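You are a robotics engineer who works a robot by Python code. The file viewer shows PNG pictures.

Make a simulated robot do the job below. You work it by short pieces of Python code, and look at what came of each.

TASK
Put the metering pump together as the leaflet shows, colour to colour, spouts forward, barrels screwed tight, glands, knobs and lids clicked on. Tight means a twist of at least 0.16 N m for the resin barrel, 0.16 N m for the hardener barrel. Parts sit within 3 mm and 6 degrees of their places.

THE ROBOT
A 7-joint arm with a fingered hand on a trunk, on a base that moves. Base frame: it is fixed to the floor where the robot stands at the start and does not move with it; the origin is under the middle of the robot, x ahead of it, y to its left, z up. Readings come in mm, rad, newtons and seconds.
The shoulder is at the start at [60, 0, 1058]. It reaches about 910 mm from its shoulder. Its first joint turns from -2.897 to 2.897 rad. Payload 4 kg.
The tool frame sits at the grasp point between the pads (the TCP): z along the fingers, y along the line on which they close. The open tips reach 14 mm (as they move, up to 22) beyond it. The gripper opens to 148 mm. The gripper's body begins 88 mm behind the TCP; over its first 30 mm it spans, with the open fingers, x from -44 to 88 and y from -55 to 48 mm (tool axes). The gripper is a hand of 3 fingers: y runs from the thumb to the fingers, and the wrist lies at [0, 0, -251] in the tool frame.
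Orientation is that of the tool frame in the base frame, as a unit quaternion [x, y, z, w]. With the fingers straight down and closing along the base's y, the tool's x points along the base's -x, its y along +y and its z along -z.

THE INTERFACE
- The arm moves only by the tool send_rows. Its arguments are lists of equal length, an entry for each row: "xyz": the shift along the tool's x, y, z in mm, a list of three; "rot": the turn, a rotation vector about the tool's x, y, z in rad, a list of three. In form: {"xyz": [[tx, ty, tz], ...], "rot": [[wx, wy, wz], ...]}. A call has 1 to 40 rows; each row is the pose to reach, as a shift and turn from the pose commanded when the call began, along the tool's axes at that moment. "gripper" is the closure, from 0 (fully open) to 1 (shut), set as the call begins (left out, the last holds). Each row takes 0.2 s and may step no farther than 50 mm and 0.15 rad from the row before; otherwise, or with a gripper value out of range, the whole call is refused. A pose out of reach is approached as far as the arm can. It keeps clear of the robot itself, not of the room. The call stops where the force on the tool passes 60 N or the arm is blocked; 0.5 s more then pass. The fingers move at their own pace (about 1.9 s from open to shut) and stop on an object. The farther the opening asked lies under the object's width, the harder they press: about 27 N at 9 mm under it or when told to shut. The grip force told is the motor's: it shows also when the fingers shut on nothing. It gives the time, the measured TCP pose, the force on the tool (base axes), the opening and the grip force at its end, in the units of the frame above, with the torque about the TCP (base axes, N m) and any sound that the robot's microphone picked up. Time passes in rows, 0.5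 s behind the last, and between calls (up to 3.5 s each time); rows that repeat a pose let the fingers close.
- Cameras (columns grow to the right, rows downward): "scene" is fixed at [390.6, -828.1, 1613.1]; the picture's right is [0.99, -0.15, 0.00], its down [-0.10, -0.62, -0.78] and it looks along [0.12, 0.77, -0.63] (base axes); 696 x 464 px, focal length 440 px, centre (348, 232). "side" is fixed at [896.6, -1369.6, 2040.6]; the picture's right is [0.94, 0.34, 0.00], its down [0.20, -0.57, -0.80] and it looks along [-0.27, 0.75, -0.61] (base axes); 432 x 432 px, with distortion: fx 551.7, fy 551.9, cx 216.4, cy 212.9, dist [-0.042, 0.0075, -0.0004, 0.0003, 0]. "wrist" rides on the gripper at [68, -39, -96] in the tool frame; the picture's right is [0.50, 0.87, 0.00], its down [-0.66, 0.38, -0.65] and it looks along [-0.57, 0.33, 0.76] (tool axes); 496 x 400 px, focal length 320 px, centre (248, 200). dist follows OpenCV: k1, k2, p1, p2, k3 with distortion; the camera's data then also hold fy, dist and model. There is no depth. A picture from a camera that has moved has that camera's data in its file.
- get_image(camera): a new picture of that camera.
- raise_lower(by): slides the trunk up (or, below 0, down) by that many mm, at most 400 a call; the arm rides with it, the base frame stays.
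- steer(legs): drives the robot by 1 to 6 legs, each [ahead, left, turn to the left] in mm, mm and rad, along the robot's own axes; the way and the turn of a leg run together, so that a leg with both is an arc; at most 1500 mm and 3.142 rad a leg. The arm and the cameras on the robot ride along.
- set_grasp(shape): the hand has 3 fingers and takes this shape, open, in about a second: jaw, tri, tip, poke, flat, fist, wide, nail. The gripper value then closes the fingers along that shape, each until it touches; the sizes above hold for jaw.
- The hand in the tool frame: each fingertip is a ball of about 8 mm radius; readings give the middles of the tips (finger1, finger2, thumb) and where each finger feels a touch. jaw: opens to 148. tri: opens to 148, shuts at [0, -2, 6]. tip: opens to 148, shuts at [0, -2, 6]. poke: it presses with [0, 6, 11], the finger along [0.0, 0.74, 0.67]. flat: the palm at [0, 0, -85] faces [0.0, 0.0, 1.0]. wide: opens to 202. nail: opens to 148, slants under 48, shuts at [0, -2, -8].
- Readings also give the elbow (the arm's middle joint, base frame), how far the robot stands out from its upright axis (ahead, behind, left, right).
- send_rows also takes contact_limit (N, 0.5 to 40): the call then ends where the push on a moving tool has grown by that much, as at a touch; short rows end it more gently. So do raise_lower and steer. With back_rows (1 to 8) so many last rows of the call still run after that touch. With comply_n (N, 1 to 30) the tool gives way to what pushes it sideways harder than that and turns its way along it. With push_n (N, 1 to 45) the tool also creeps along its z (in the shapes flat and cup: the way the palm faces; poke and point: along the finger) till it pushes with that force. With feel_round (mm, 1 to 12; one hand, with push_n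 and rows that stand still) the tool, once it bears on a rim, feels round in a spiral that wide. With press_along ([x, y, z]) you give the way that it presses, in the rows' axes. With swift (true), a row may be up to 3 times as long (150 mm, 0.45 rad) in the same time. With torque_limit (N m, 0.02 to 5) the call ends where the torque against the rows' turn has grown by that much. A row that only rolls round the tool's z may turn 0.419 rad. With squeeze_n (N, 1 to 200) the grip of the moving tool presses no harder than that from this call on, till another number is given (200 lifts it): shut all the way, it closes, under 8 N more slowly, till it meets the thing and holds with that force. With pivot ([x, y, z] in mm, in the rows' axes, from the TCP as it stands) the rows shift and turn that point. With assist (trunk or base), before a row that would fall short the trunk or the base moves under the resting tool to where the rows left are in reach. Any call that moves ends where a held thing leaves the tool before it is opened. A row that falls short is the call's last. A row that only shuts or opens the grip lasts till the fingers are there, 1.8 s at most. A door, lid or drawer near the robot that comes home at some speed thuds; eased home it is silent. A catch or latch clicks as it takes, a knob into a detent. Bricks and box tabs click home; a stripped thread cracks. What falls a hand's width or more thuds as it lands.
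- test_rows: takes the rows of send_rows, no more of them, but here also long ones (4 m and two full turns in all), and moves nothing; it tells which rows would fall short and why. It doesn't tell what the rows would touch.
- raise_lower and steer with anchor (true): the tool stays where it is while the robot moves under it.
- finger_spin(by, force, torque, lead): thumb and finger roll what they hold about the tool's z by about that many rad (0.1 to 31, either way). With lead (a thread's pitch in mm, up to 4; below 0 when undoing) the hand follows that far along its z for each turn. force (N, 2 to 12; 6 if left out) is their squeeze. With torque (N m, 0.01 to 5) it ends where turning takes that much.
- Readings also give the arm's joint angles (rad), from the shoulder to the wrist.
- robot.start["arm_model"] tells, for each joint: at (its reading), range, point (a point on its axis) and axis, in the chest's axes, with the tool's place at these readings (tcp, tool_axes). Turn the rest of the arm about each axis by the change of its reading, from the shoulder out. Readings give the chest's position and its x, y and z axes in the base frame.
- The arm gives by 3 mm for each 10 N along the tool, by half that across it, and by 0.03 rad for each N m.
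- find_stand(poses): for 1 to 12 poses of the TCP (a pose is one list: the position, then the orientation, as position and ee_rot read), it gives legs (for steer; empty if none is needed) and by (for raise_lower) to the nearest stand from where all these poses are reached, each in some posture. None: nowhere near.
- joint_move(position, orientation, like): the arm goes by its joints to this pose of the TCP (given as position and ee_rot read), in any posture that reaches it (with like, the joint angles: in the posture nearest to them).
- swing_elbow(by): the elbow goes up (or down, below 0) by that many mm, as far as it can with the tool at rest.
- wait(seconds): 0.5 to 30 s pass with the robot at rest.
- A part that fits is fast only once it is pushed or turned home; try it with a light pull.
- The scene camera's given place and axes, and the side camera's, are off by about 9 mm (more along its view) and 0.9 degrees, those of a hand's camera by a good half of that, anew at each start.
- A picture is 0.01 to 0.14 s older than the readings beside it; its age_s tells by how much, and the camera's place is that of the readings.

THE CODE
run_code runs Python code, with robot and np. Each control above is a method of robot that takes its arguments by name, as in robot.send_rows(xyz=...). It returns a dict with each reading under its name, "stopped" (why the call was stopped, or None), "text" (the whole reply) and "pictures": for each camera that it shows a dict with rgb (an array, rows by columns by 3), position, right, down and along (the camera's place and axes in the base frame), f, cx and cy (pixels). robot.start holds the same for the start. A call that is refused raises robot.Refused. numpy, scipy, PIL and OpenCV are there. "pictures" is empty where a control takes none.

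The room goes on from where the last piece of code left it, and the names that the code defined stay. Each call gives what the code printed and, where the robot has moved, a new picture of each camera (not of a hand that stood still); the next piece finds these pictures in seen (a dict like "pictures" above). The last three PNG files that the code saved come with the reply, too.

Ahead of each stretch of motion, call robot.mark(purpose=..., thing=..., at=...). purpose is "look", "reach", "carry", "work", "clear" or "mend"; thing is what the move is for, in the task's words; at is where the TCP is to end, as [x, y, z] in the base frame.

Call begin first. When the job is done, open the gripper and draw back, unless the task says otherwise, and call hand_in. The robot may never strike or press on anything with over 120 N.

Request:
begin()

```text
The code runs in /workdir/runs/start0.
time_s: 0.0
position: [190.4, -266.6, 1172.7]
ee_rot: [0.0, 1.0, 0.0, 0.0]
ft_force: [0.4, 0.4, 0.3]
torque: [0.01, -0.01, -0.02]
finger_gap: 147.8
finger_force: 0.0
shape: jaw
fingertips: [[70.7, 40.7, 5.8], [-70.9, 40.9, 6.0], [-0.4, -82.0, 5.2]]
joint angles: [0.168, -0.281, -0.733, 1.784, -0.187, 1.569, -2.452]
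elbow: [-7.8, -11.3, 1388.6]
trunk travel left (down, up): [-493.0, 97.0]
robot x, y, heading: [0.8, 0.5, 0.001]
stands out: [273.0, 285.0, 320.0, 358.0]
chest position: [0.5, 0.4, 1058.2]
chest axes: [[1.0, 0.0, 0.0], [0.0, 1.0, 0.0], [0.0, 0.0, 1.0]]
at 0 s; pictures: scene, wrist, side
```

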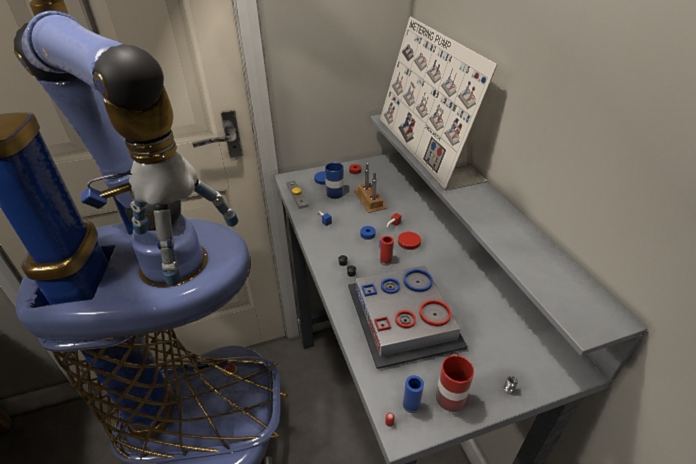

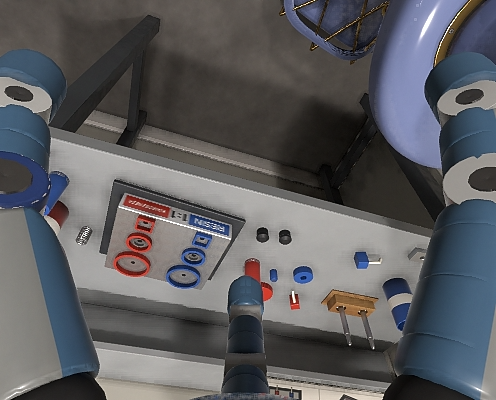

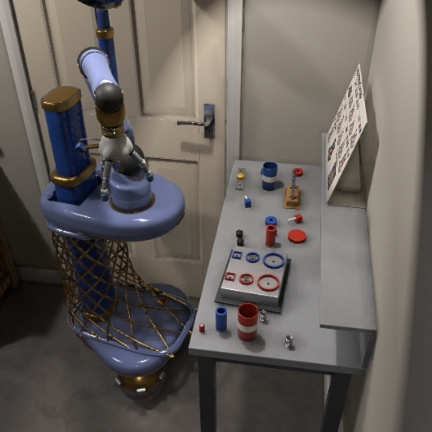

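```python
from PIL import Image
import cv2, json
s=robot.start
print(s.keys())
for k,v in s.items():
    if k not in('pictures','text'): print(k,v)
for k,p in s['pictures'].items():
    print(k,{a:b for a,b in p.items() if a!='rgb'})
def crop(img,box,scale,name):
    im=Image.fromarray(img).crop(box); im=im.resize((int(im.width*scale),int(im.height*scale)),Image.LANCZOS); im.save(name)
P=s['pictures']
crop(P['scene']['rgb'],(370,5,510,200),6,'a.png')
crop(P['scene']['rgb'],(270,145,450,295),6,'b.png')
crop(P['scene']['rgb'],(330,250,550,440),5,'c.png')
```

```text
dict_keys(['stopped', 'text', 'time_s', 'position', 'ee_rot', 'ft_force', 'torque', 'finger_gap', 'finger_force', 'shape', 'fingertips', 'joint angles', 'elbow', 'trunk travel left (down, up)', 'robot x, y, heading', 'stands out', 'chest position', 'chest axes', 'pictures', 'arm_model'])
stopped None
time_s 0.0
position [190.4, -266.6, 1172.7]
ee_rot [0.0, 1.0, 0.0, 0.0]
ft_force [0.4, 0.4, 0.3]
torque [0.01, -0.01, -0.02]
finger_gap 147.8
finger_force 0.0
shape jaw
fingertips [[70.7, 40.7, 5.8], [-70.9, 40.9, 6.0], [-0.4, -82.0, 5.2]]
joint angles [0.168, -0.281, -0.733, 1.784, -0.187, 1.569, -2.452]
elbow [-7.8, -11.3, 1388.6]
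trunk travel left (down, up) [-493.0, 97.0]
robot x, y, heading [0.8, 0.5, 0.001]
stands out [273.0, 285.0, 320.0, 358.0]
chest position [0.5, 0.4, 1058.2]
chest axes [[1.0, 0.0, 0.0], [0.0, 1.0, 0.0], [0.0, 0.0, 1.0]]
arm_model {'at': [0.16842, -0.28082, -0.73356, 1.78355, -0.18658, 1.56905, -2.45289], 'range': [[-2.86234, 2.86234], [-1.46608, 2.05949], [-2.56563, 2.56563], [0.03491, 2.56563], [-2.86234, 2.86234], [-2.00713, 2.00713], [-3.00197, 3.00197]], 'point': [[60.0, 0.0, -161.7], [60.1, 0.0, 0.2], [32.5, 4.7, 97.2], [-10.3, -12.9, 331.1], [50.3, -97.1, 366.8], [190.1, -266.8, 366.4], [190.1, -266.8, 296.4]], 'axis': [[0.0, 0.0, -1.0], [0.1676, 0.9859, 0.0], [-0.2731, 0.0464, 0.9609], [0.7587, 0.6245, 0.1855], [0.6358, -0.7719, -0.0018], [0.7719, 0.6358, 0.0], [0.0, 0.0, -1.0]], 'slides': [False, False, False, False, False, False, False], 'tcp': [190.1, -266.8, 115.8], 'tool_axes': [[-1.0, -0.0003, 0.0], [-0.0003, 1.0, 0.0], [0.0, 0.0, -1.0]]}
scene {'position': array([ 390.6, -828.1, 1613.1]), 'right': array([ 0.9881, -0.1539,  0.    ]), 'down': array([-0.0967, -0.6211, -0.7777]), 'along': array([ 0.1197,  0.7685, -0.6286]), 'f': 440.4, 'cx': 348.0, 'cy': 232.0, 'age_s': 0.042}
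wrist {'position': array([ 123.7, -305.3, 1269.9]), 'right': array([-5.005e-01,  8.657e-01, -2.000e-04]), 'down': array([0.654 , 0.3783, 0.6551]), 'along': array([ 0.5672,  0.3278, -0.7555]), 'f': 320.1, 'cx': 248.0, 'cy': 200.0, 'age_s': 0.037}
side {'position': array([  896.6, -1369.6,  2040.6]), 'right': array([0.9422, 0.335 , 0.    ]), 'down': array([ 0.2029, -0.5708, -0.7957]), 'along': array([-0.2665,  0.7497, -0.6058]), 'f': 551.7, 'cx': 216.4, 'cy': 212.9, 'fy': 551.9, 'dist': array([-0.042 ,  0.0075, -0.0004,  0.0003,  0.    ]), 'model': 'radial', 'age_s': 0.033}
at 0 s; pictures: a.png, b.png, c.png
```

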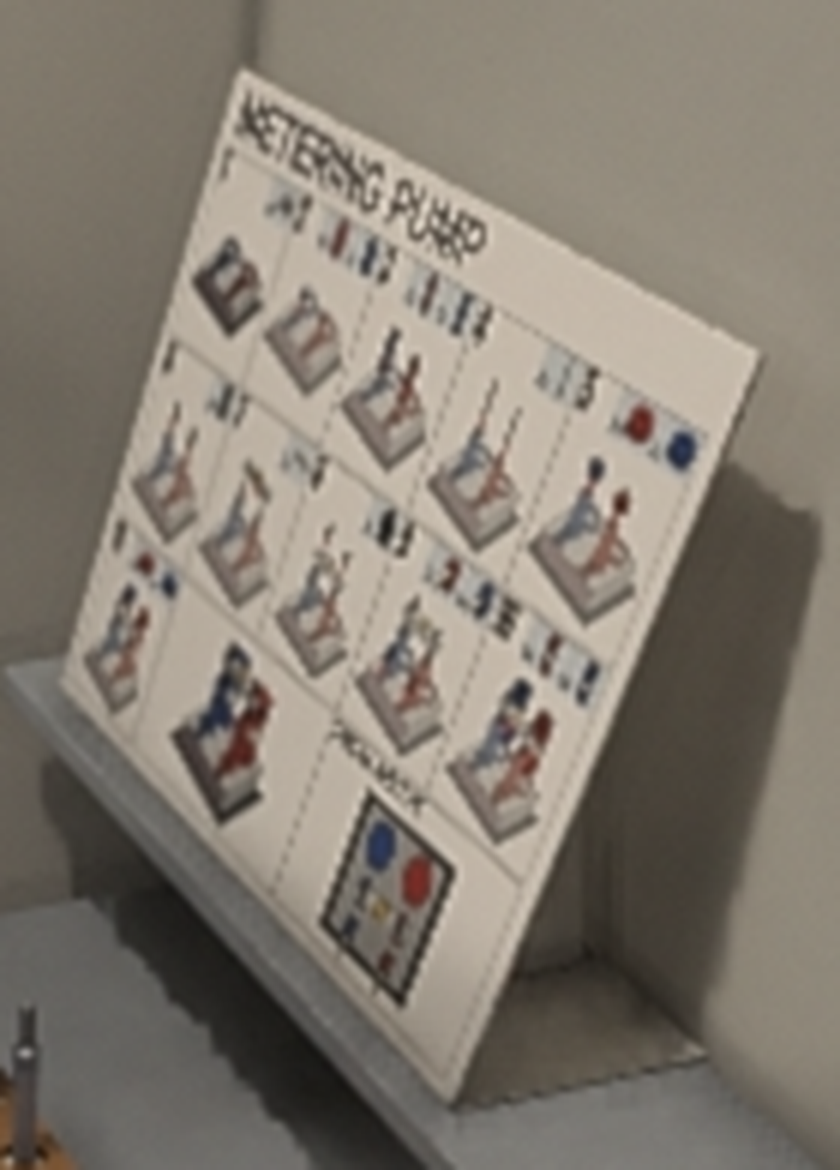

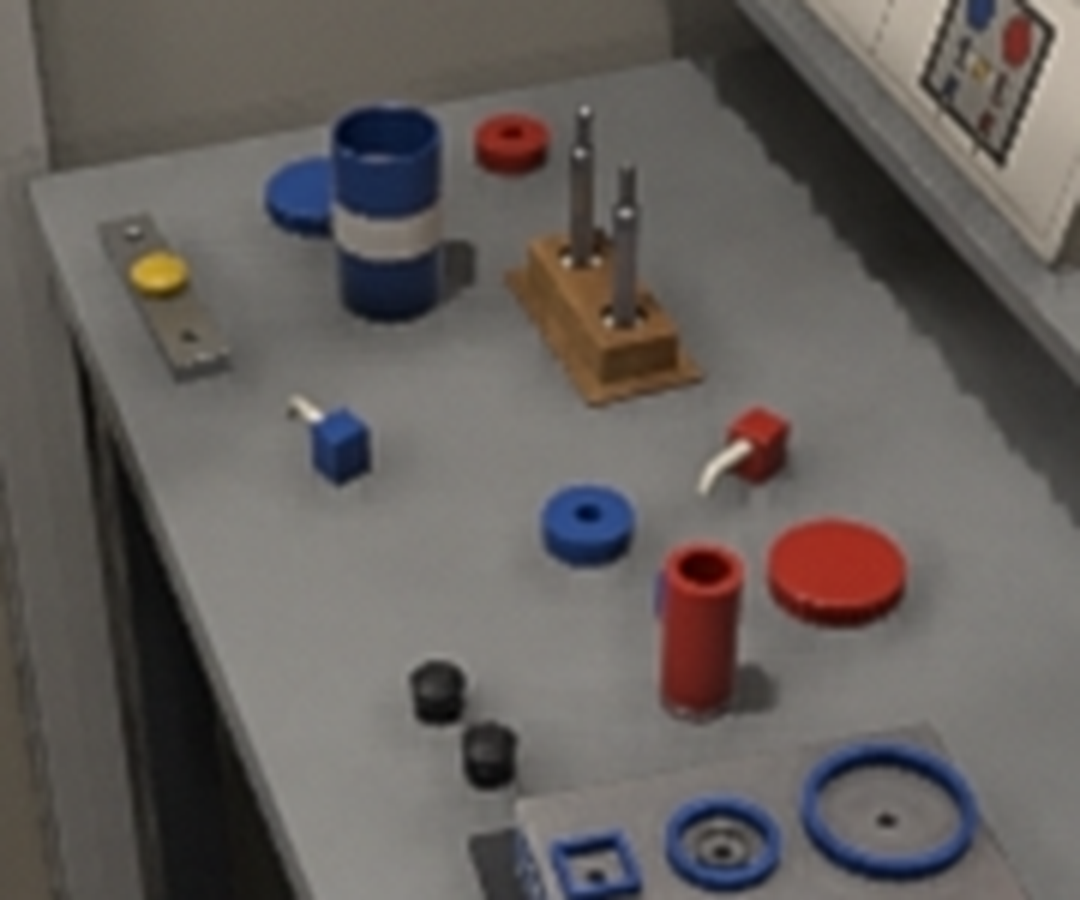

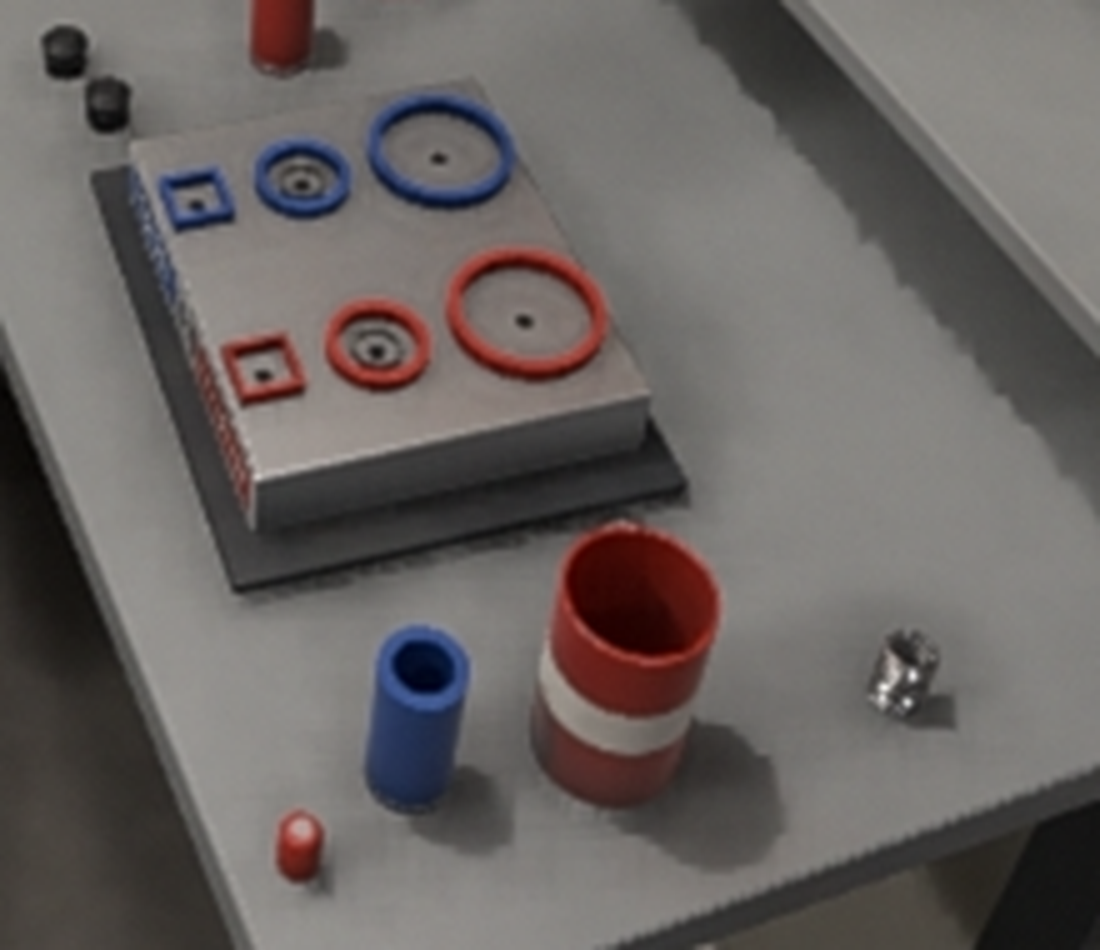

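```python
from scipy.spatial.transform import Rotation as R
from scipy.optimize import least_squares
np.set_printoptions(precision=2,suppress=True,linewidth=160)
def ray(c,u,v):
    fx=c['f']; fy=c.get('fy',fx)
    x=(u-c['cx'])/fx; y=(v-c['cy'])/fy
    if 'dist' in c:
        K=np.array([[fx,0,c['cx']],[0,fy,c['cy']],[0,0,1.]])
        x,y=cv2.undistortPoints(np.array([[[u,v]]],float),K,np.array(c['dist'],float))[0,0]
    d=np.array(c['right'])*x+np.array(c['down'])*y+np.array(c['along'])
    return np.array(c['position'],float),d/np.linalg.norm(d)
def proj(c,p):
    p=np.asarray(p,float); q=p-np.array(c['position'])
    X=q@np.array(c['right']);Y=q@np.array(c['down']);Z=q@np.array(c['along'])
    x=X/Z;y=Y/Z
    if 'dist' in c:
        k1,k2,p1,p2,k3=c['dist']; r2=x*x+y*y; g=1+k1*r2+k2*r2*r2+k3*r2**3
        x,y=x*g+2*p1*x*y+p2*(r2+2*x*x), y*g+p1*(r2+2*y*y)+2*p2*x*y
    return np.stack([c['f']*x+c['cx'],c.get('fy',c['f'])*y+c['cy']],-1)
def onz(c,u,v,z):
    o,d=ray(c,u,v); return o+d*(z-o[2])/d[2]
def tri(obs):
    A=np.zeros((3,3));b=np.zeros(3)
    rs=[ray(*o) for o in obs]
    for o,d in rs:
        M=np.eye(3)-np.outer(d,d);A+=M;b+=M@o
    p=np.linalg.solve(A,b)
    return p,[float(np.linalg.norm(np.cross(p-o,d))) for o,d in rs]
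P0=P
ims=[robot.get_image(camera='scene') for i in range(3)]
print(ims[0].keys())
a=[i['pictures']['scene']['rgb'].astype(float) for i in ims]
print(np.abs(a[0]-a[1]).mean(), [i.get('time_s') for i in ims])
crop(P['side']['rgb'],(180,145,340,370),5,'a.png')
crop(P['wrist']['rgb'],(30,150,240,310),5,'b.png')
crop(P['wrist']['rgb'],(220,210,440,370),5,'c.png')
```

```text
dict_keys(['stopped', 'text', 'taken', 'pictures'])
0.8002027183247457 [None, None, None]
at 0 s; pictures: a.png, b.png, c.png
```

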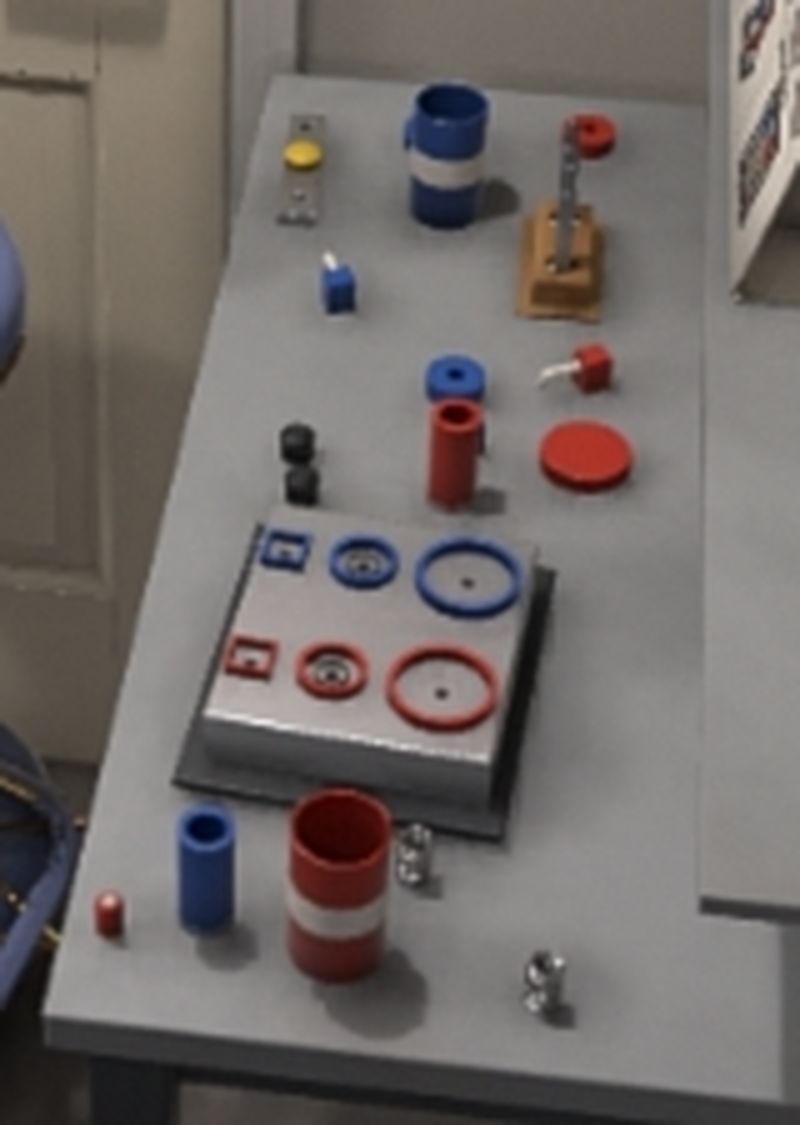

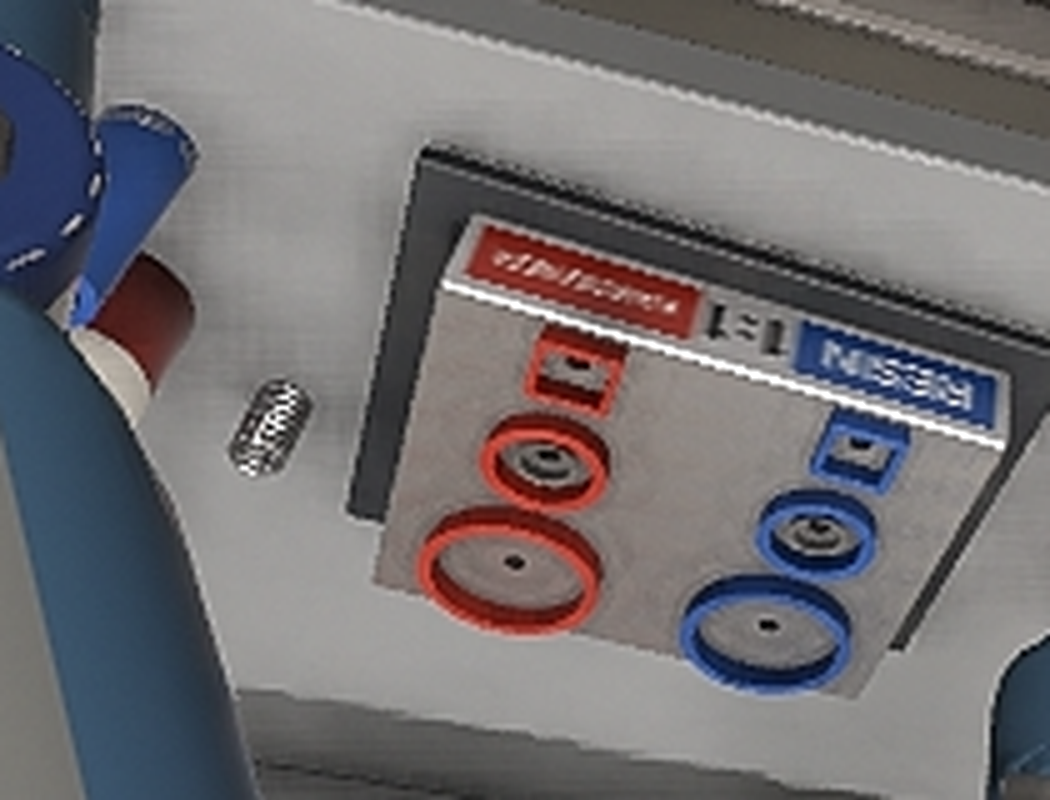

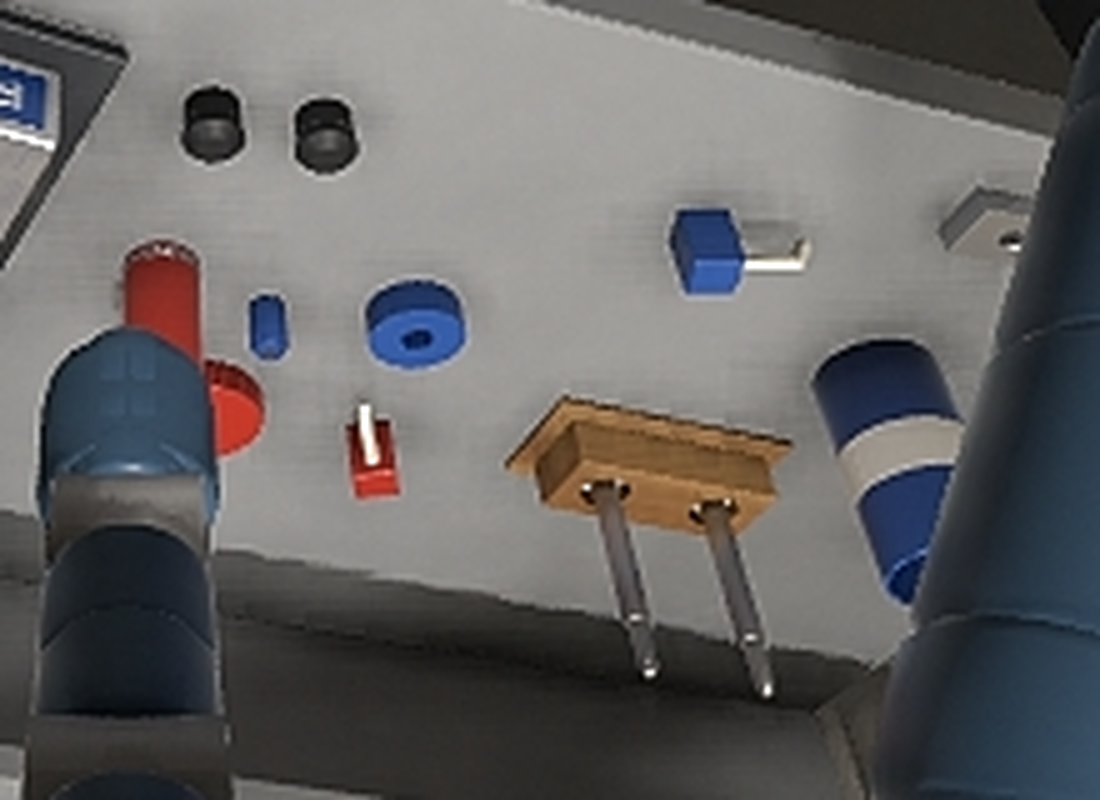

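```python
S,D,W=P0['scene'],P0['side'],P0['wrist']
pts={'bsq':[(369.4,291),(237,255.4),(202,238.8)],'bmid':[(390.4,287),(252.6,258.2),(194,255.2)],'bbig':[(417.8,281.6),(273.4,261.6),(183.6,275)],
'rsq':[(382.6,325),(230,277.4),(145.4,222.4)],'rmid':[(405.4,320.4),(246.4,280),(140,240.8)],'rbig':[(434.8,314.2),(268.2,283.6),(132.8,262.4)],
'bgland':[(270+588/6,145+513/6),(180+456/5,145+374/5),(220+417/5,210+338/5)],
'knob1':[(270+438/6,145+680/6),(180+297/5,145+436/5),(220+325/5,210+148/5)],
'knob2':[(270+490/6,145+742/6),(180+302/5,145+478/5),(220+213/5,210+137/5)],
'rod1':[(270+585/6,145+110/6),None,(220+767/5,210+690/5)],
'rod2':[(270+627/6,145+168/6),None,(220+650/5,210+673/5)],
'bspout':[(270+343/6,145+427/6),(180+338/5,145+275/5),(220+713/5,210+276/5)],
'rspout':[(270+760/6,145+425/6),(180+593/5,145+355/5),(220+377/5,210+484/5)],
'rbarrel':[(270+704/6,145+567/6),(180+457/5,145+413/5),None],
'bbarrel':[(330+423/5,250+666/5),(180+206/5,145+825/5),None],
'rtank':[(330+640/5,250+595/5),(180+341/5,145+826/5),None],
'btank':[(270+387/6,145+133/6),(180+452/5,145+104/5),None],
'rlid':[(270+838/6,145+562/6),(180+586/5,145+450/5),None],
'rgland':[(270+512/6,145+133/6),(180+591/5,145+128/5),None],
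'yellow':[(270+160/6,145+270/6),(180+302/5,145+152/5),None],
'rvalve':[(330+302/5,250+828/5),(180+110/5,145+902/5),None],
'spring2':[(330+908/5,250+648/5),(180+546/5,145+964/5),None],
'spring1':[None,(180+416/5,145+834/5),(30+257/5,150+455/5)],
'tabFL':[(270+30/6,145+180/6),(180+273/5,145+75/5),None],
'plateFR':[(330+235/5,250+585/5),(180+174/5,145+778/5),(30+422/5,150+155/5)],
'leafBR':[(370+455/6,5+1105/6),(180+735/5,145+297/5),None],
'leafTR':[(370+760/6,5+350/6),(368,116),None],
'leafTL':[(370+243/6,5+68/6),(360,65),None],
}
for k,v in pts.items():
    obs=[(c,*uv) for c,uv in zip((S,D,W),v) if uv]
    p,e=tri(obs); print(k,p,np.array(e))
```

```text
bsq [ 533.29 -160.67  898.65] [10.02 14.23 11.41]
bmid [ 582.33 -154.93  897.53] [10.1  13.81 10.86]
bbig [ 647.1  -149.04  898.52] [10.3  13.54 10.53]
rsq [ 542.36 -259.62  899.58] [ 9.16 13.24 11.24]
rmid [ 591.58 -253.91  899.16] [ 9.7  13.61 10.8 ]
rbig [ 656.36 -247.6   899.87] [ 9.98 13.62 10.5 ]
bgland [578.57  98.36 858.99] [12.09 14.27 10.78]
knob1 [494.89  -7.01 861.9 ] [10.96 14.14 11.98]
knob2 [510.8  -48.04 862.41] [10.66 14.06 12.01]
rod1 [631.32 329.33 928.88] [0.21 0.21]
rod2 [639.55 263.23 933.14] [0.53 0.53]
bspout [472.92 168.92 868.54] [13.66 15.23 10.84]
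rspout [666.59 136.4  871.68] [13.22 13.85  9.4 ]
rbarrel [606.69 -45.47 948.88] [8.19 8.19]
bbarrel [ 569.45 -425.54  949.52] [7.82 7.82]
rtank [ 642.74 -423.98  972.71] [8.35 8.35]
btank [520.01 264.85 973.02] [8.47 8.47]
rlid [681.25  10.92 895.44] [8.19 8.19]
rgland [601.18 383.15 897.39] [9.15 9.15]
yellow [407.63 269.02 904.25] [8.75 8.75]
rvalve [ 524.49 -451.82  901.59] [6.77 6.77]
spring2 [ 756.55 -420.03  905.92] [7.38 7.38]
spring1 [ 660.83 -340.34  884.58] [11.81 11.81]
tabFL [345.44 393.4  885.61] [8.67 8.67]
plateFR [ 517.67 -329.28  861.57] [ 9.54 13.99 12.18]
leafBR [ 760.92   21.18 1031.5 ] [7.66 7.66]
leafTR [ 835.89   51.36 1323.15] [14.5 14.5]
leafTL [ 761.55  449.   1317.03] [5.32 5.32]
at 0 s; pictures: none, as the robot has not moved
```

```python
def adj(c,e):
    # e: shift (cam axes, mm), rotvec (cam axes)
    B=np.stack([c['right'],c['down'],c['along']],1).astype(float)
    U,_,Vt=np.linalg.svd(B);B=U@Vt
    B2=B@R.from_rotvec(e[3:]).as_matrix()
    d=dict(c);d['position']=np.array(c['position'])+B@e[:3];d['right'],d['down'],d['along']=B2.T
    return d
keys=[k for k in pts if not k.startswith('leaf')]
X0=np.array([tri([(c,*uv) for c,uv in zip((S,D,W),pts[k]) if uv])[0] for k in keys])
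def res(x):
    cs=[adj(c,x[6*i:6*i+6]) for i,c in enumerate((S,D,W))];X=x[18:].reshape(-1,3);r=[]
    for k,p in zip(keys,X):
        for c,uv in zip(cs,pts[k]):
            if uv: r+=list((proj(c,p)-uv)/0.4)
    for i,s_ in enumerate((1,1,.55)):
        r+=list(x[6*i:6*i+3]/(np.array([5,5,9])*s_))+list(x[6*i+3:6*i+6]/(0.009*s_))
    Z=dict(zip(keys,X))
    for a in('bmid','bbig','rsq','rmid','rbig'): r.append((Z[a][2]-Z['bsq'][2])/0.3)
    r.append((Z['rtank'][2]-Z['btank'][2])/1);r.append((Z['rbarrel'][2]-Z['bbarrel'][2])/1);r.append((Z['rgland'][2]-Z['bgland'][2])/1)
    return np.array(r)
o=least_squares(res,np.r_[np.zeros(18),X0.ravel()],x_scale=np.r_[np.tile([1,1,1,.002,.002,.002],3),np.ones(X0.size)])
print(o.cost,o.x[:18].reshape(3,6)*[1,1,1,57.3,57.3,57.3])
for k,p in zip(keys,o.x[18:].reshape(-1,3)): print(k,p)
S1,D1,W1=[adj(c,o.x[6*i:6*i+6]) for i,c in enumerate((S,D,W))]
for k in pts:
    if k.startswith('leaf'): print(k,tri([(c,*uv) for c,uv in zip((S1,D1,W1),pts[k]) if uv]))
print('tabFR',onz(D1,180+47/5,145+1015/5,860),onz(D1,180+273/5,145+75/5,860))
print('shelf corner',tri([(S1,582,351),(D1,180+702/5,145+900/5)]))
print('tray front',tri([(S1,250,262),(D1,185,207)]))
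crop(P0['scene']['rgb'],(70,120,270,310),5,'a.png')
crop(P0['side']['rgb'],(30,80,210,260),5,'b.png')
crop(P0['wrist']['rgb'],(0,0,496,400),2,'c.png')
```

```text
11.030859900983288 [[-4.39 -1.23  2.68 -0.26 -1.01 -0.37]
 [-2.54  3.78 -5.16 -0.36 -0.47 -0.18]
 [-0.25  1.62  2.46 -0.1  -0.11  0.05]]
bsq [ 520.24 -168.27  899.59]
bmid [ 568.21 -162.67  899.55]
bbig [ 632.56 -155.88  899.62]
rsq [ 530.44 -264.85  899.6 ]
rmid [ 578.99 -258.99  899.53]
rbig [ 643.35 -252.08  899.59]
bgland [561.21  81.36 865.44]
knob1 [480.   -21.23 867.52]
knob2 [496.23 -60.24 866.92]
rod1 [590.78 273.48 959.07]
rod2 [600.59 215.64 961.05]
bspout [456.56 145.71 877.87]
rspout [647.6  119.97 877.47]
rbarrel [588.63 -27.25 921.74]
bbarrel [ 556.06 -415.05  921.8 ]
rtank [ 631.05 -413.61  946.91]
btank [495.91 286.68 946.82]
rlid [664.1   33.55 864.49]
rgland [576.84 413.34 865.35]
yellow [379.99 295.78 872.29]
rvalve [ 510.14 -441.27  870.92]
spring2 [ 747.3  -407.73  878.1 ]
spring1 [ 655.8  -347.72  881.15]
tabFL [314.13 423.89 851.98]
plateFR [ 507.25 -333.67  860.14]
leafBR (array([ 745.2 ,   41.12, 1007.03]), [0.4939814094214552, 0.49398140942159785])
leafTR (array([ 820.51,   68.18, 1306.86]), [7.41434621974018, 7.414346219739824])
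leafTL (array([ 740.05,  470.78, 1298.86]), [2.6064299207904367, 2.6064299207901787])
tabFR [ 503.11 -517.76  860.  ] [318.34 410.88 860.  ]
shelf corner (array([ 825.01, -442.52,  998.05]), [0.9708577736789534, 0.9708577736790052])
tray front (array([247.98,  45.53, 847.15]), [16.232533368596375, 16.232533368596364])
at 0 s; pictures: a.png, b.png, c.png
```

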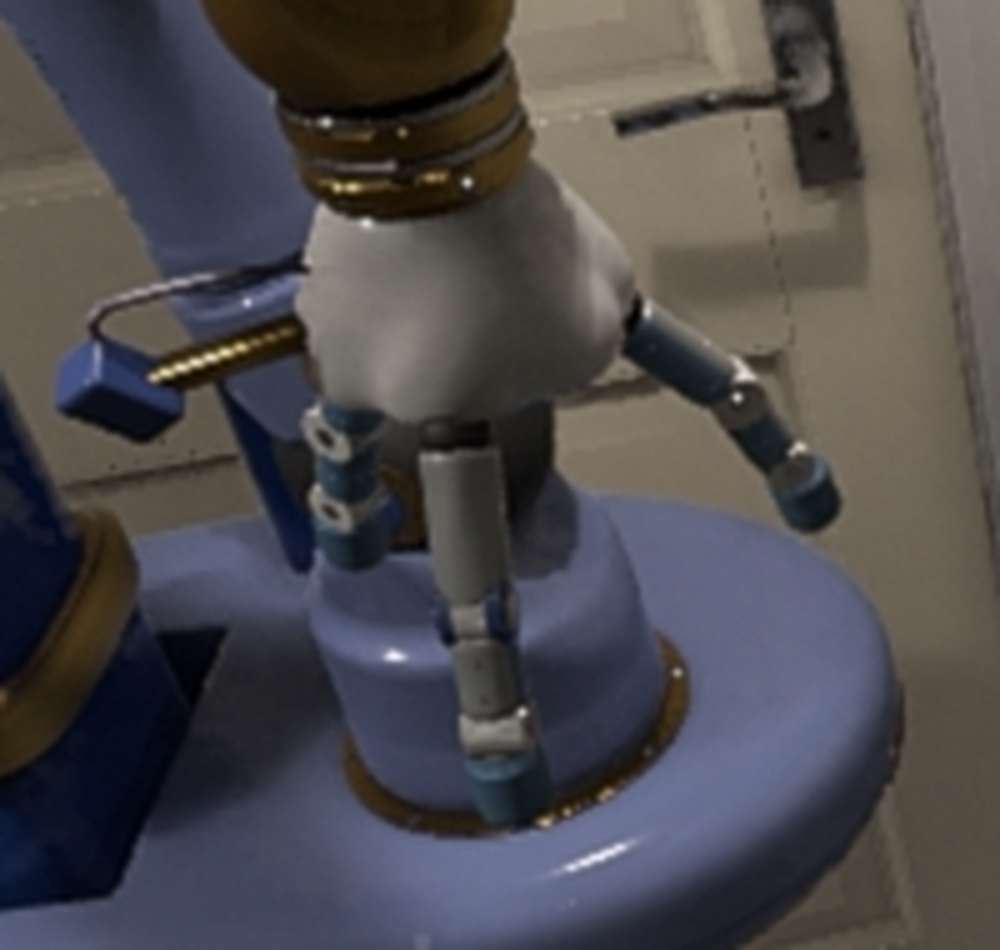

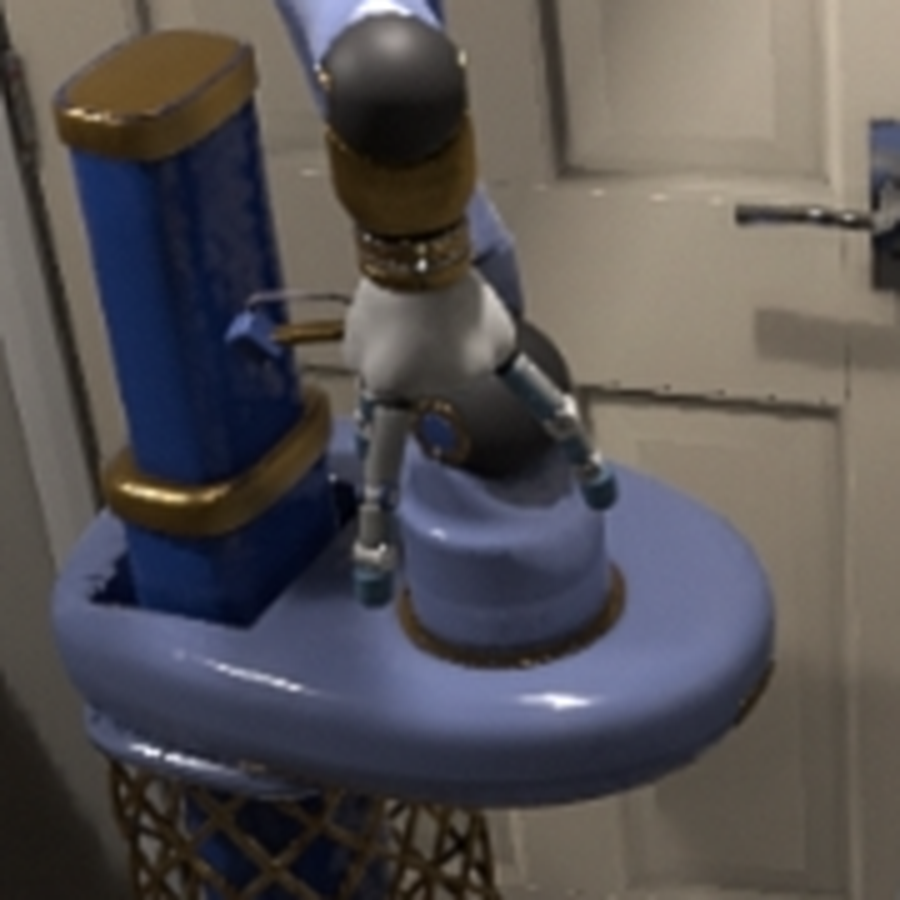

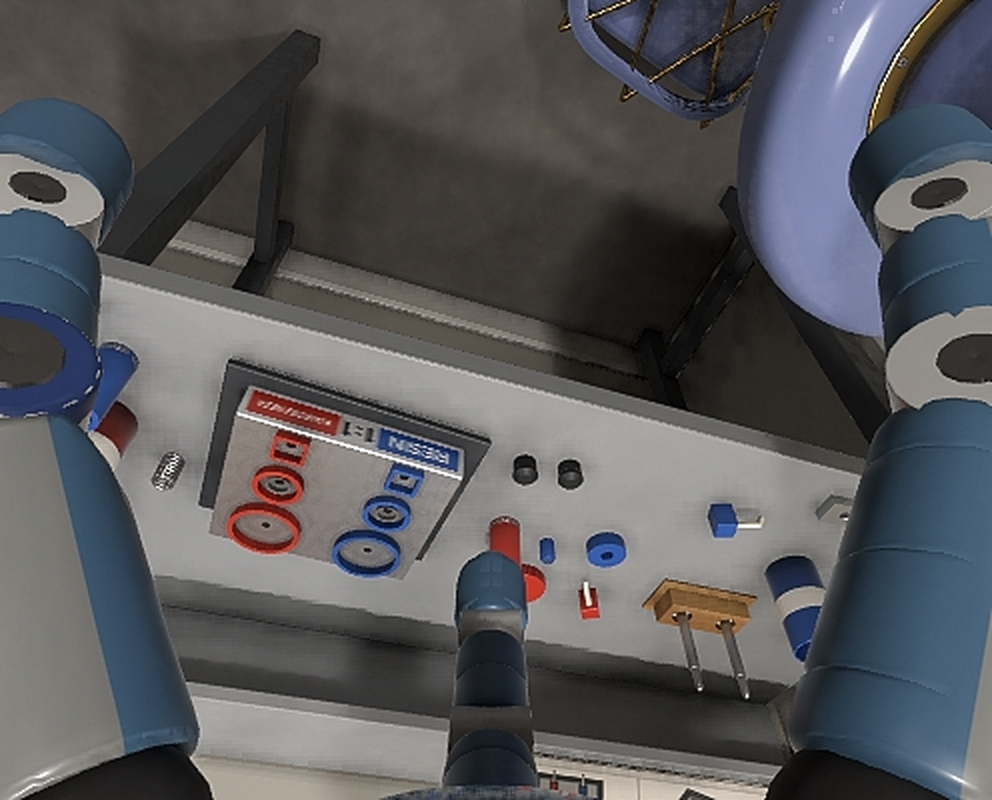

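```python
from scipy.spatial.transform import Slerp
from scipy.interpolate import CubicSpline, PchipInterpolator
AM=s['arm_model']
def fk(q):
    T=np.eye(4);pts_=[]
    for i in range(7):
        ax=np.array(AM['axis'][i]);ax/=np.linalg.norm(ax);pt=np.array(AM['point'][i])
        pts_.append(T[:3,:3]@pt+T[:3,3])
        Rm=R.from_rotvec(ax*(q[i]-AM['at'][i])).as_matrix();M=np.eye(4);M[:3,:3]=Rm;M[:3,3]=pt-Rm@pt
        T=T@M
    return T[:3,:3]@np.array(AM['tcp'])+T[:3,3],T[:3,:3]@np.array(AM['tool_axes']).T,np.array(pts_)
for q4 in (0.035,0.2,0.4,0.6,0.8,1.0):
    q=np.array(AM['at']);q[3]=q4;p_,_,pp=fk(q);print(q4,np.linalg.norm(pp[5]-pp[1]))
# orientation: fingers down, yawed by psi about base z from the start orientation
R0=R.from_quat([0,1,0,0])
def down(psi): return R.from_euler('z',psi,degrees=True)*R0
class St: pass
st=St(); st.p=np.array(s['position'],float); st.R=R.from_quat(s['ee_rot']); st.last=s
LOG=[]
def show(r):
    print('t',r.get('time_s'),'stop',r.get('stopped'),'pos',r.get('position'),'F',r.get('ft_force'),'T',r.get('torque'),'gap',r.get('finger_gap'),'ff',r.get('finger_force'))
    print('   q',r.get('joint angles'),'tips',r.get('fingertips'))
    ex={k:v for k,v in r.items() if k not in s and k!='pictures'}
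    if ex: print('   ',ex)
def to_rows(poses):
    Ri=st.R.inv()
    return [list(map(float,Ri.apply(np.array(p)-st.p))) for p,_ in poses],[list(map(float,(Ri*Rr).as_rotvec())) for _,Rr in poses]
# camera mount (nominal), from the start data
Rt=R.from_quat(s['ee_rot']).as_matrix()
Bc=np.stack([W['right'],W['down'],W['along']],1);Bm=Rt.T@Bc;print(Bm.T, Rt.T@(W['position']-np.array(s['position'])))
MOUNT=np.array([68,-39,-96.])
def camat(p,Rr):
    M=Rr.as_matrix();B=M@Bm
    return dict(position=np.array(p)+M@MOUNT,right=B[:,0],down=B[:,1],along=B[:,2],f=W['f'],cx=248.,cy=200.)
LC=np.array([[745,41,1007],[820,68,1307],[740,471,1299],[665,445,1005.]])
az=np.radians(11)
def lookpose(dist,elev_view,pitch):
    c=LC.mean(0);h=np.array([np.cos(az),np.sin(az),0]);z=np.array([0,0,1.])
    cam=c-dist*(h*np.cos(elev_view)-z*np.sin(elev_view))
    al=h*np.cos(pitch)-z*np.sin(pitch);dn=h*np.sin(pitch)+z*np.cos(pitch);rt=np.cross(dn,al)
    M=np.stack([rt,dn,al],1)@Bm.T;Rr=R.from_matrix(M)
    return cam-Rr.apply(MOUNT),Rr
for d_,e_,p_ in((350,20,8),(360,25,12),(370,30,17)):
    p,Rr=lookpose(d_,np.radians(e_),np.radians(p_));print(p,Rr.apply([0,0,1]),proj(camat(p,Rr),LC).round().tolist())
```

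```text
0.035 661.0797465581362
0.2 663.8961278108809
0.4 661.2582167499822
0.6 652.0158822976215
0.8 636.2615859071452
1.0 614.1529513933449
[[ 0.5   0.87  0.  ]
 [-0.65  0.38 -0.66]
 [-0.57  0.33  0.76]] [ 66.7 -38.7 -97.2]
[ 539.62  216.55 1253.34] [ 0.64  0.13 -0.75] [[39.0, -21.0], [71.0, 274.0], [436.0, 267.0], [446.0, -24.0]]
[ 540.48  216.72 1277.3 ] [ 0.59  0.12 -0.8 ] [[51.0, -17.0], [70.0, 268.0], [437.0, 261.0], [435.0, -20.0]]
[ 543.25  217.26 1299.77] [ 0.52  0.1  -0.85] [[63.0, -6.0], [68.0, 267.0], [438.0, 260.0], [423.0, -8.0]]
at 0 s; pictures: none, as the robot has not moved
```

```python
def mkR(psi,tilt=(0,0,0)): return R.from_rotvec(np.array(tilt,float))*down(psi)
def decomp(Rr,near=0):
    z=Rr.apply([0,0,1]);ax=np.cross([0,0,-1.],z);n=np.linalg.norm(ax)
    tilt=ax/n*np.arctan2(n,-z[2]) if n>1e-9 else np.zeros(3)
    Y=R.from_rotvec(tilt).inv()*Rr*R0.inv();psi=np.degrees(Y.as_rotvec()[2])
    psi+=360*np.round((near-psi)/360);return psi,tilt
st.psi=0.;st.tilt=np.zeros(3)
def sync(r=None):
    r=r or st.last
    st.p=np.array(r['position'],float);st.R=R.from_quat(r['ee_rot']);st.psi,st.tilt=decomp(st.R,st.psi)
def plan(wps,vmax=42,wmax=0.13,acc=14,blend=40,vend=None,roll=0.3):
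    # wps: (pos, psi or None, tilt or None); smooth rows through rounded corners
    V=[np.r_[st.p,st.psi,st.tilt]]
    for w in wps:
        w=list(w)+[None]*(3-len(w))
        V.append(np.r_[w[0],V[-1][3] if w[1] is None else w[1],V[-1][4:] if w[2] is None else w[2]])
    V=np.array(V,float)
    def dist(a,b):
        d=b-a;ang=np.hypot(np.radians(d[...,3]),np.linalg.norm(d[...,4:],axis=-1))
        return np.maximum(np.linalg.norm(d[...,:3],axis=-1),ang*vmax/wmax)
    dense=[V[0]];bl=np.broadcast_to(blend,(max(len(V)-2,1),))
    for i in range(1,len(V)-1):
        la,lb=dist(V[i-1],V[i]),dist(V[i],V[i+1])
        if la<1e-6 or lb<1e-6: dense.append(V[i]);continue
        fa=min(bl[i-1]/la,0.5 if i>1 else .8);fb=min(bl[i-1]/lb,0.5 if i<len(V)-2 else .8)
        A=V[i]+(V[i-1]-V[i])*fa;B=V[i]+(V[i+1]-V[i])*fb
        for t in np.linspace(0,1,20): dense.append((1-t)**2*A+2*t*(1-t)*V[i]+t*t*B)
    dense.append(V[-1]);dense=np.array(dense)
    cs=np.r_[0,np.cumsum(dist(dense[:-1],dense[1:])+1e-9)];L=cs[-1]
    n=1
    while True:
        k=np.arange(n)+1
        v=np.minimum(np.minimum(acc*k,(vend or acc)+acc*(n-k)*(0.7 if vend else 1)),vmax)
        if v.sum()>=L: break
        n+=1
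    ss=np.cumsum(v)*L/v.sum()
    out=np.stack([np.interp(ss,cs,dense[:,j]) for j in range(7)],1)
    return out
def poses_of(out): return [(o[:3],mkR(o[3],o[4:])) for o in out]
def test(wps,**k):
    out=plan(wps,**k);xyz,rot=to_rows(poses_of(out));r=robot.test_rows(xyz=xyz[:40],rot=rot[:40]);print(len(out),r['text']);return out
def send(out,**kw):
    r=None
    for i in range(0,len(out),40):
        o=out[i:i+40];xyz,rot=to_rows(poses_of(o))
        r=robot.send_rows(xyz=xyz,rot=rot,**kw);st.last=r;LOG.append(r)
        st.p=o[-1][:3].copy();st.psi=o[-1][3];st.tilt=o[-1][4:].copy();st.R=mkR(st.psi,st.tilt)
        if r['stopped'] or 'push_n' in kw or 'comply_n' in kw: sync(r)
        if r['stopped']: break
    show(r);return r
def go(wps,vmax=42,wmax=0.13,acc=14,blend=40,vend=None,hold=0,**kw):
    out=plan(wps,vmax,wmax,acc,blend,vend)
    if hold: out=np.r_[out,np.repeat(out[-1:],hold,0)]
    return send(out,**kw)
def mark(purpose,thing,at): robot.mark(purpose=purpose,thing=thing,at=[float(round(x,1)) for x in at])
PIC={}
def snap(name,cams=('wrist',)):
    PIC[name]={c:robot.get_image(camera=c)['pictures'][c] for c in cams};PIC[name]['r']=st.last
    return PIC[name]
PIC['start']=dict(P0,r=s)
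pl,Rl=lookpose(385,np.radians(25),np.radians(14));psl,tl=decomp(Rl);print(pl,psl,tl,proj(camat(pl,Rl),LC).round().tolist())
mark('look','leaflet',pl)
r=robot.steer(legs=[[87,-32,0]]);st.last=r;print(r['text']);sync()
snap('s1',('wrist','scene','side'))
test([(pl,psl,tl)]);
```

```text
[ 517.16  212.19 1283.68] -19.032208001730407 [ 0.12 -0.6   0.  ] [[68.0, 8.0], [80.0, 271.0], [426.0, 264.0], [419.0, 5.0]]
time_s: 1.4
position: [277.9, -297.4, 1172.6]
ee_rot: [0.0, 1.0, 0.0, 0.0]
ft_force: [-0.2, -0.2, -0.6]
torque: [-0.01, 0.02, -0.01]
finger_gap: 147.8
finger_force: 0.0
shape: jaw
fingertips: [[70.7, 40.7, 5.8], [-70.9, 40.9, 6.0], [-0.4, -82.0, 5.2]]
joint angles: [0.168, -0.281, -0.733, 1.784, -0.187, 1.569, -2.452]
elbow: [77.8, -46.0, 1388.3]
trunk travel left (down, up): [-493.0, 97.0]
robot x, y, heading: [82.9, -33.2, -0.003]
stands out: [273.0, 334.0, 320.0, 358.0]
chest position: [86.8, -32.0, 1058.1]
chest axes: [[1.0, -0.0001, -0.0004], [0.0001, 1.0, 0.0002], [0.0004, -0.0002, 1.0]]
16 every row is in reach
fingertips at the last pose, as now bent (base frame): [[473.0, 275.0, 1256.0], [586.0, 225.0, 1327.0], [500.0, 136.0, 1256.0]]
at 1 s; pictures: scene, wrist, side
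```

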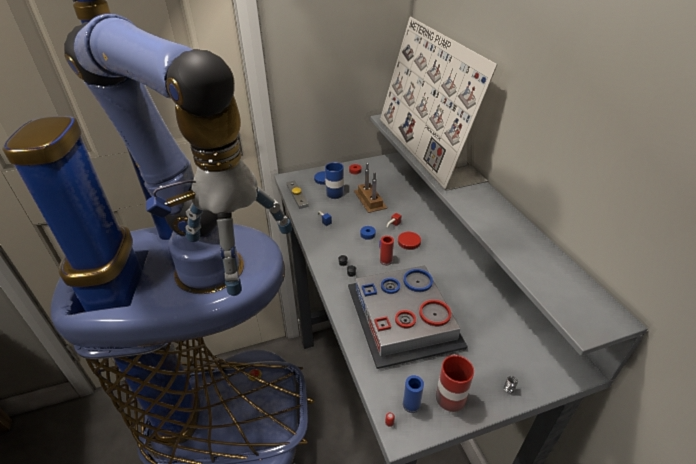

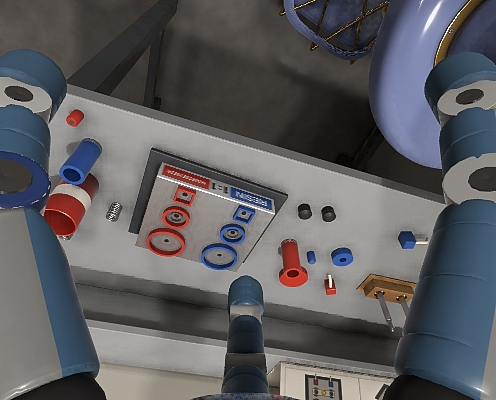

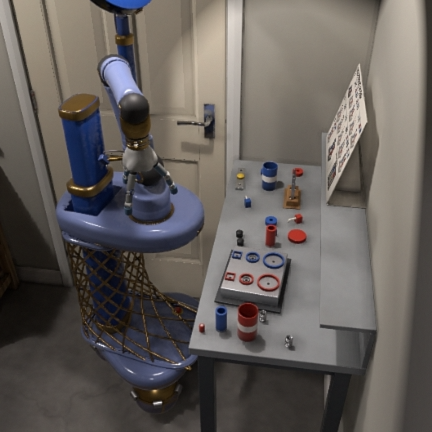

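```python
mark('look','leaflet',pl)
r=go([(pl,psl,tl)])
snap('leaf',('wrist','scene','side'))
def avg(cam='wrist',n=6):
    ps=[robot.get_image(camera=cam)['pictures'][cam] for i in range(n)]
    c=dict(ps[0]);c['rgb']=np.mean([p['rgb'] for p in ps],0).round().astype(np.uint8);return c
c=avg();img=c['rgb'][::-1,::-1].copy()
crop(img,(50,110,450,400),3.5,'a.png')
```

```text
t 5.2 stop None pos [516.2, 212.2, 1285.8] F [-0.1, -0.4, 0.0] T [-0.01, -0.01, 0.02] gap 147.8 ff 0.1
   q [0.251, -0.166, 0.843, 1.485, -0.124, 1.206, -0.609] tips [[70.7, 40.7, 5.8], [-70.9, 40.9, 6.0], [-0.4, -82.0, 5.2]]
    {"joints allow a turn about the tool's z of": [2.094, -2.443]}
at 5 s; pictures: scene, wrist, side, a.png
```

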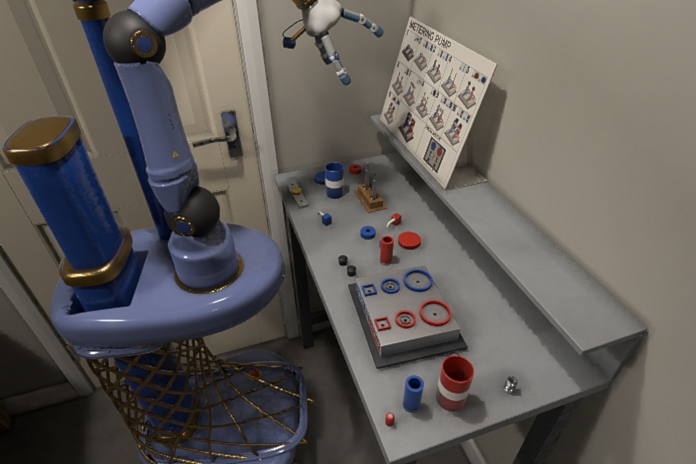

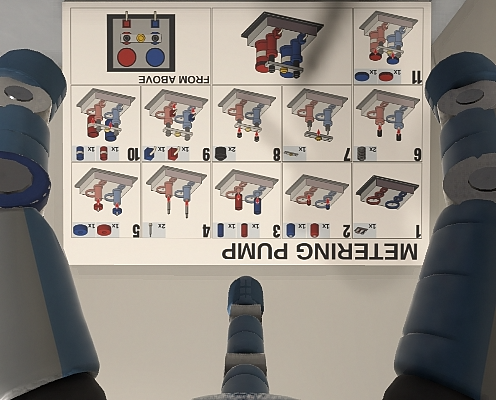

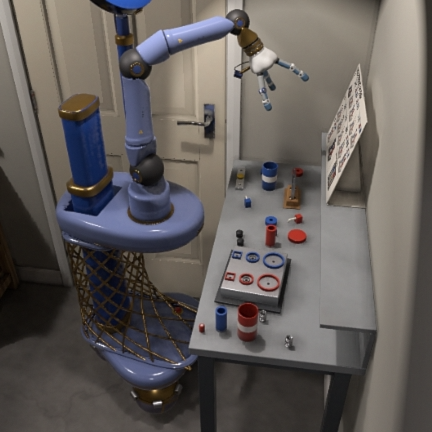

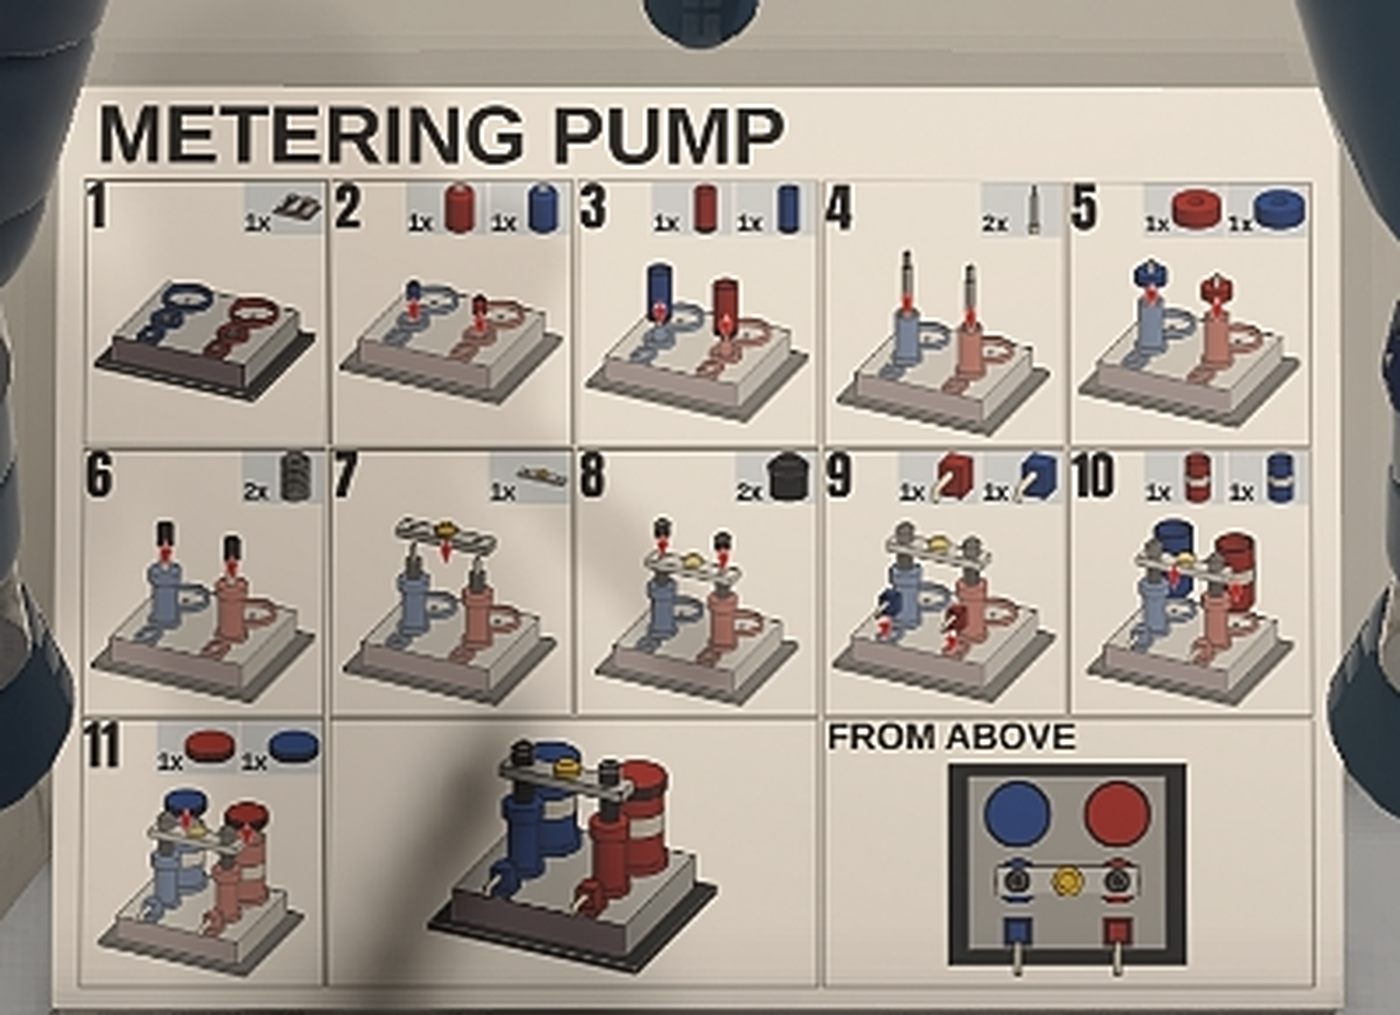

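```python
PIC['leaf']['wrist']=c
crop(img,(140,160,290,240),9,'a.png')
crop(img,(70,236,290,316),6.5,'b.png')
crop(img,(160,312,400,396),6,'c.png')
print(r['text'])
```

```text
time_s: 5.2
position: [516.2, 212.2, 1285.8]
ee_rot: [0.157, 0.941, 0.106, 0.281]
ft_force: [-0.1, -0.4, 0.0]
torque: [-0.01, -0.01, 0.02]
finger_gap: 147.8
finger_force: 0.1
shape: jaw
fingertips: [[70.7, 40.7, 5.8], [-70.9, 40.9, 6.0], [-0.4, -82.0, 5.2]]
joint angles: [0.251, -0.166, 0.843, 1.485, -0.124, 1.206, -0.609]
elbow: [122.1, 2.2, 1393.6]
joints allow a turn about the tool's z of: [2.094, -2.443]
trunk travel left (down, up): [-493.0, 97.0]
robot x, y, heading: [82.6, -33.1, -0.003]
stands out: [511.0, 334.0, 320.0, 294.0]
chest position: [87.7, -31.2, 1057.7]
chest axes: [[1.0, 0.0, -0.0001], [0.0, 1.0, -0.0001], [0.0001, 0.0001, 1.0]]
at 5 s; pictures: a.png, b.png, c.png
```

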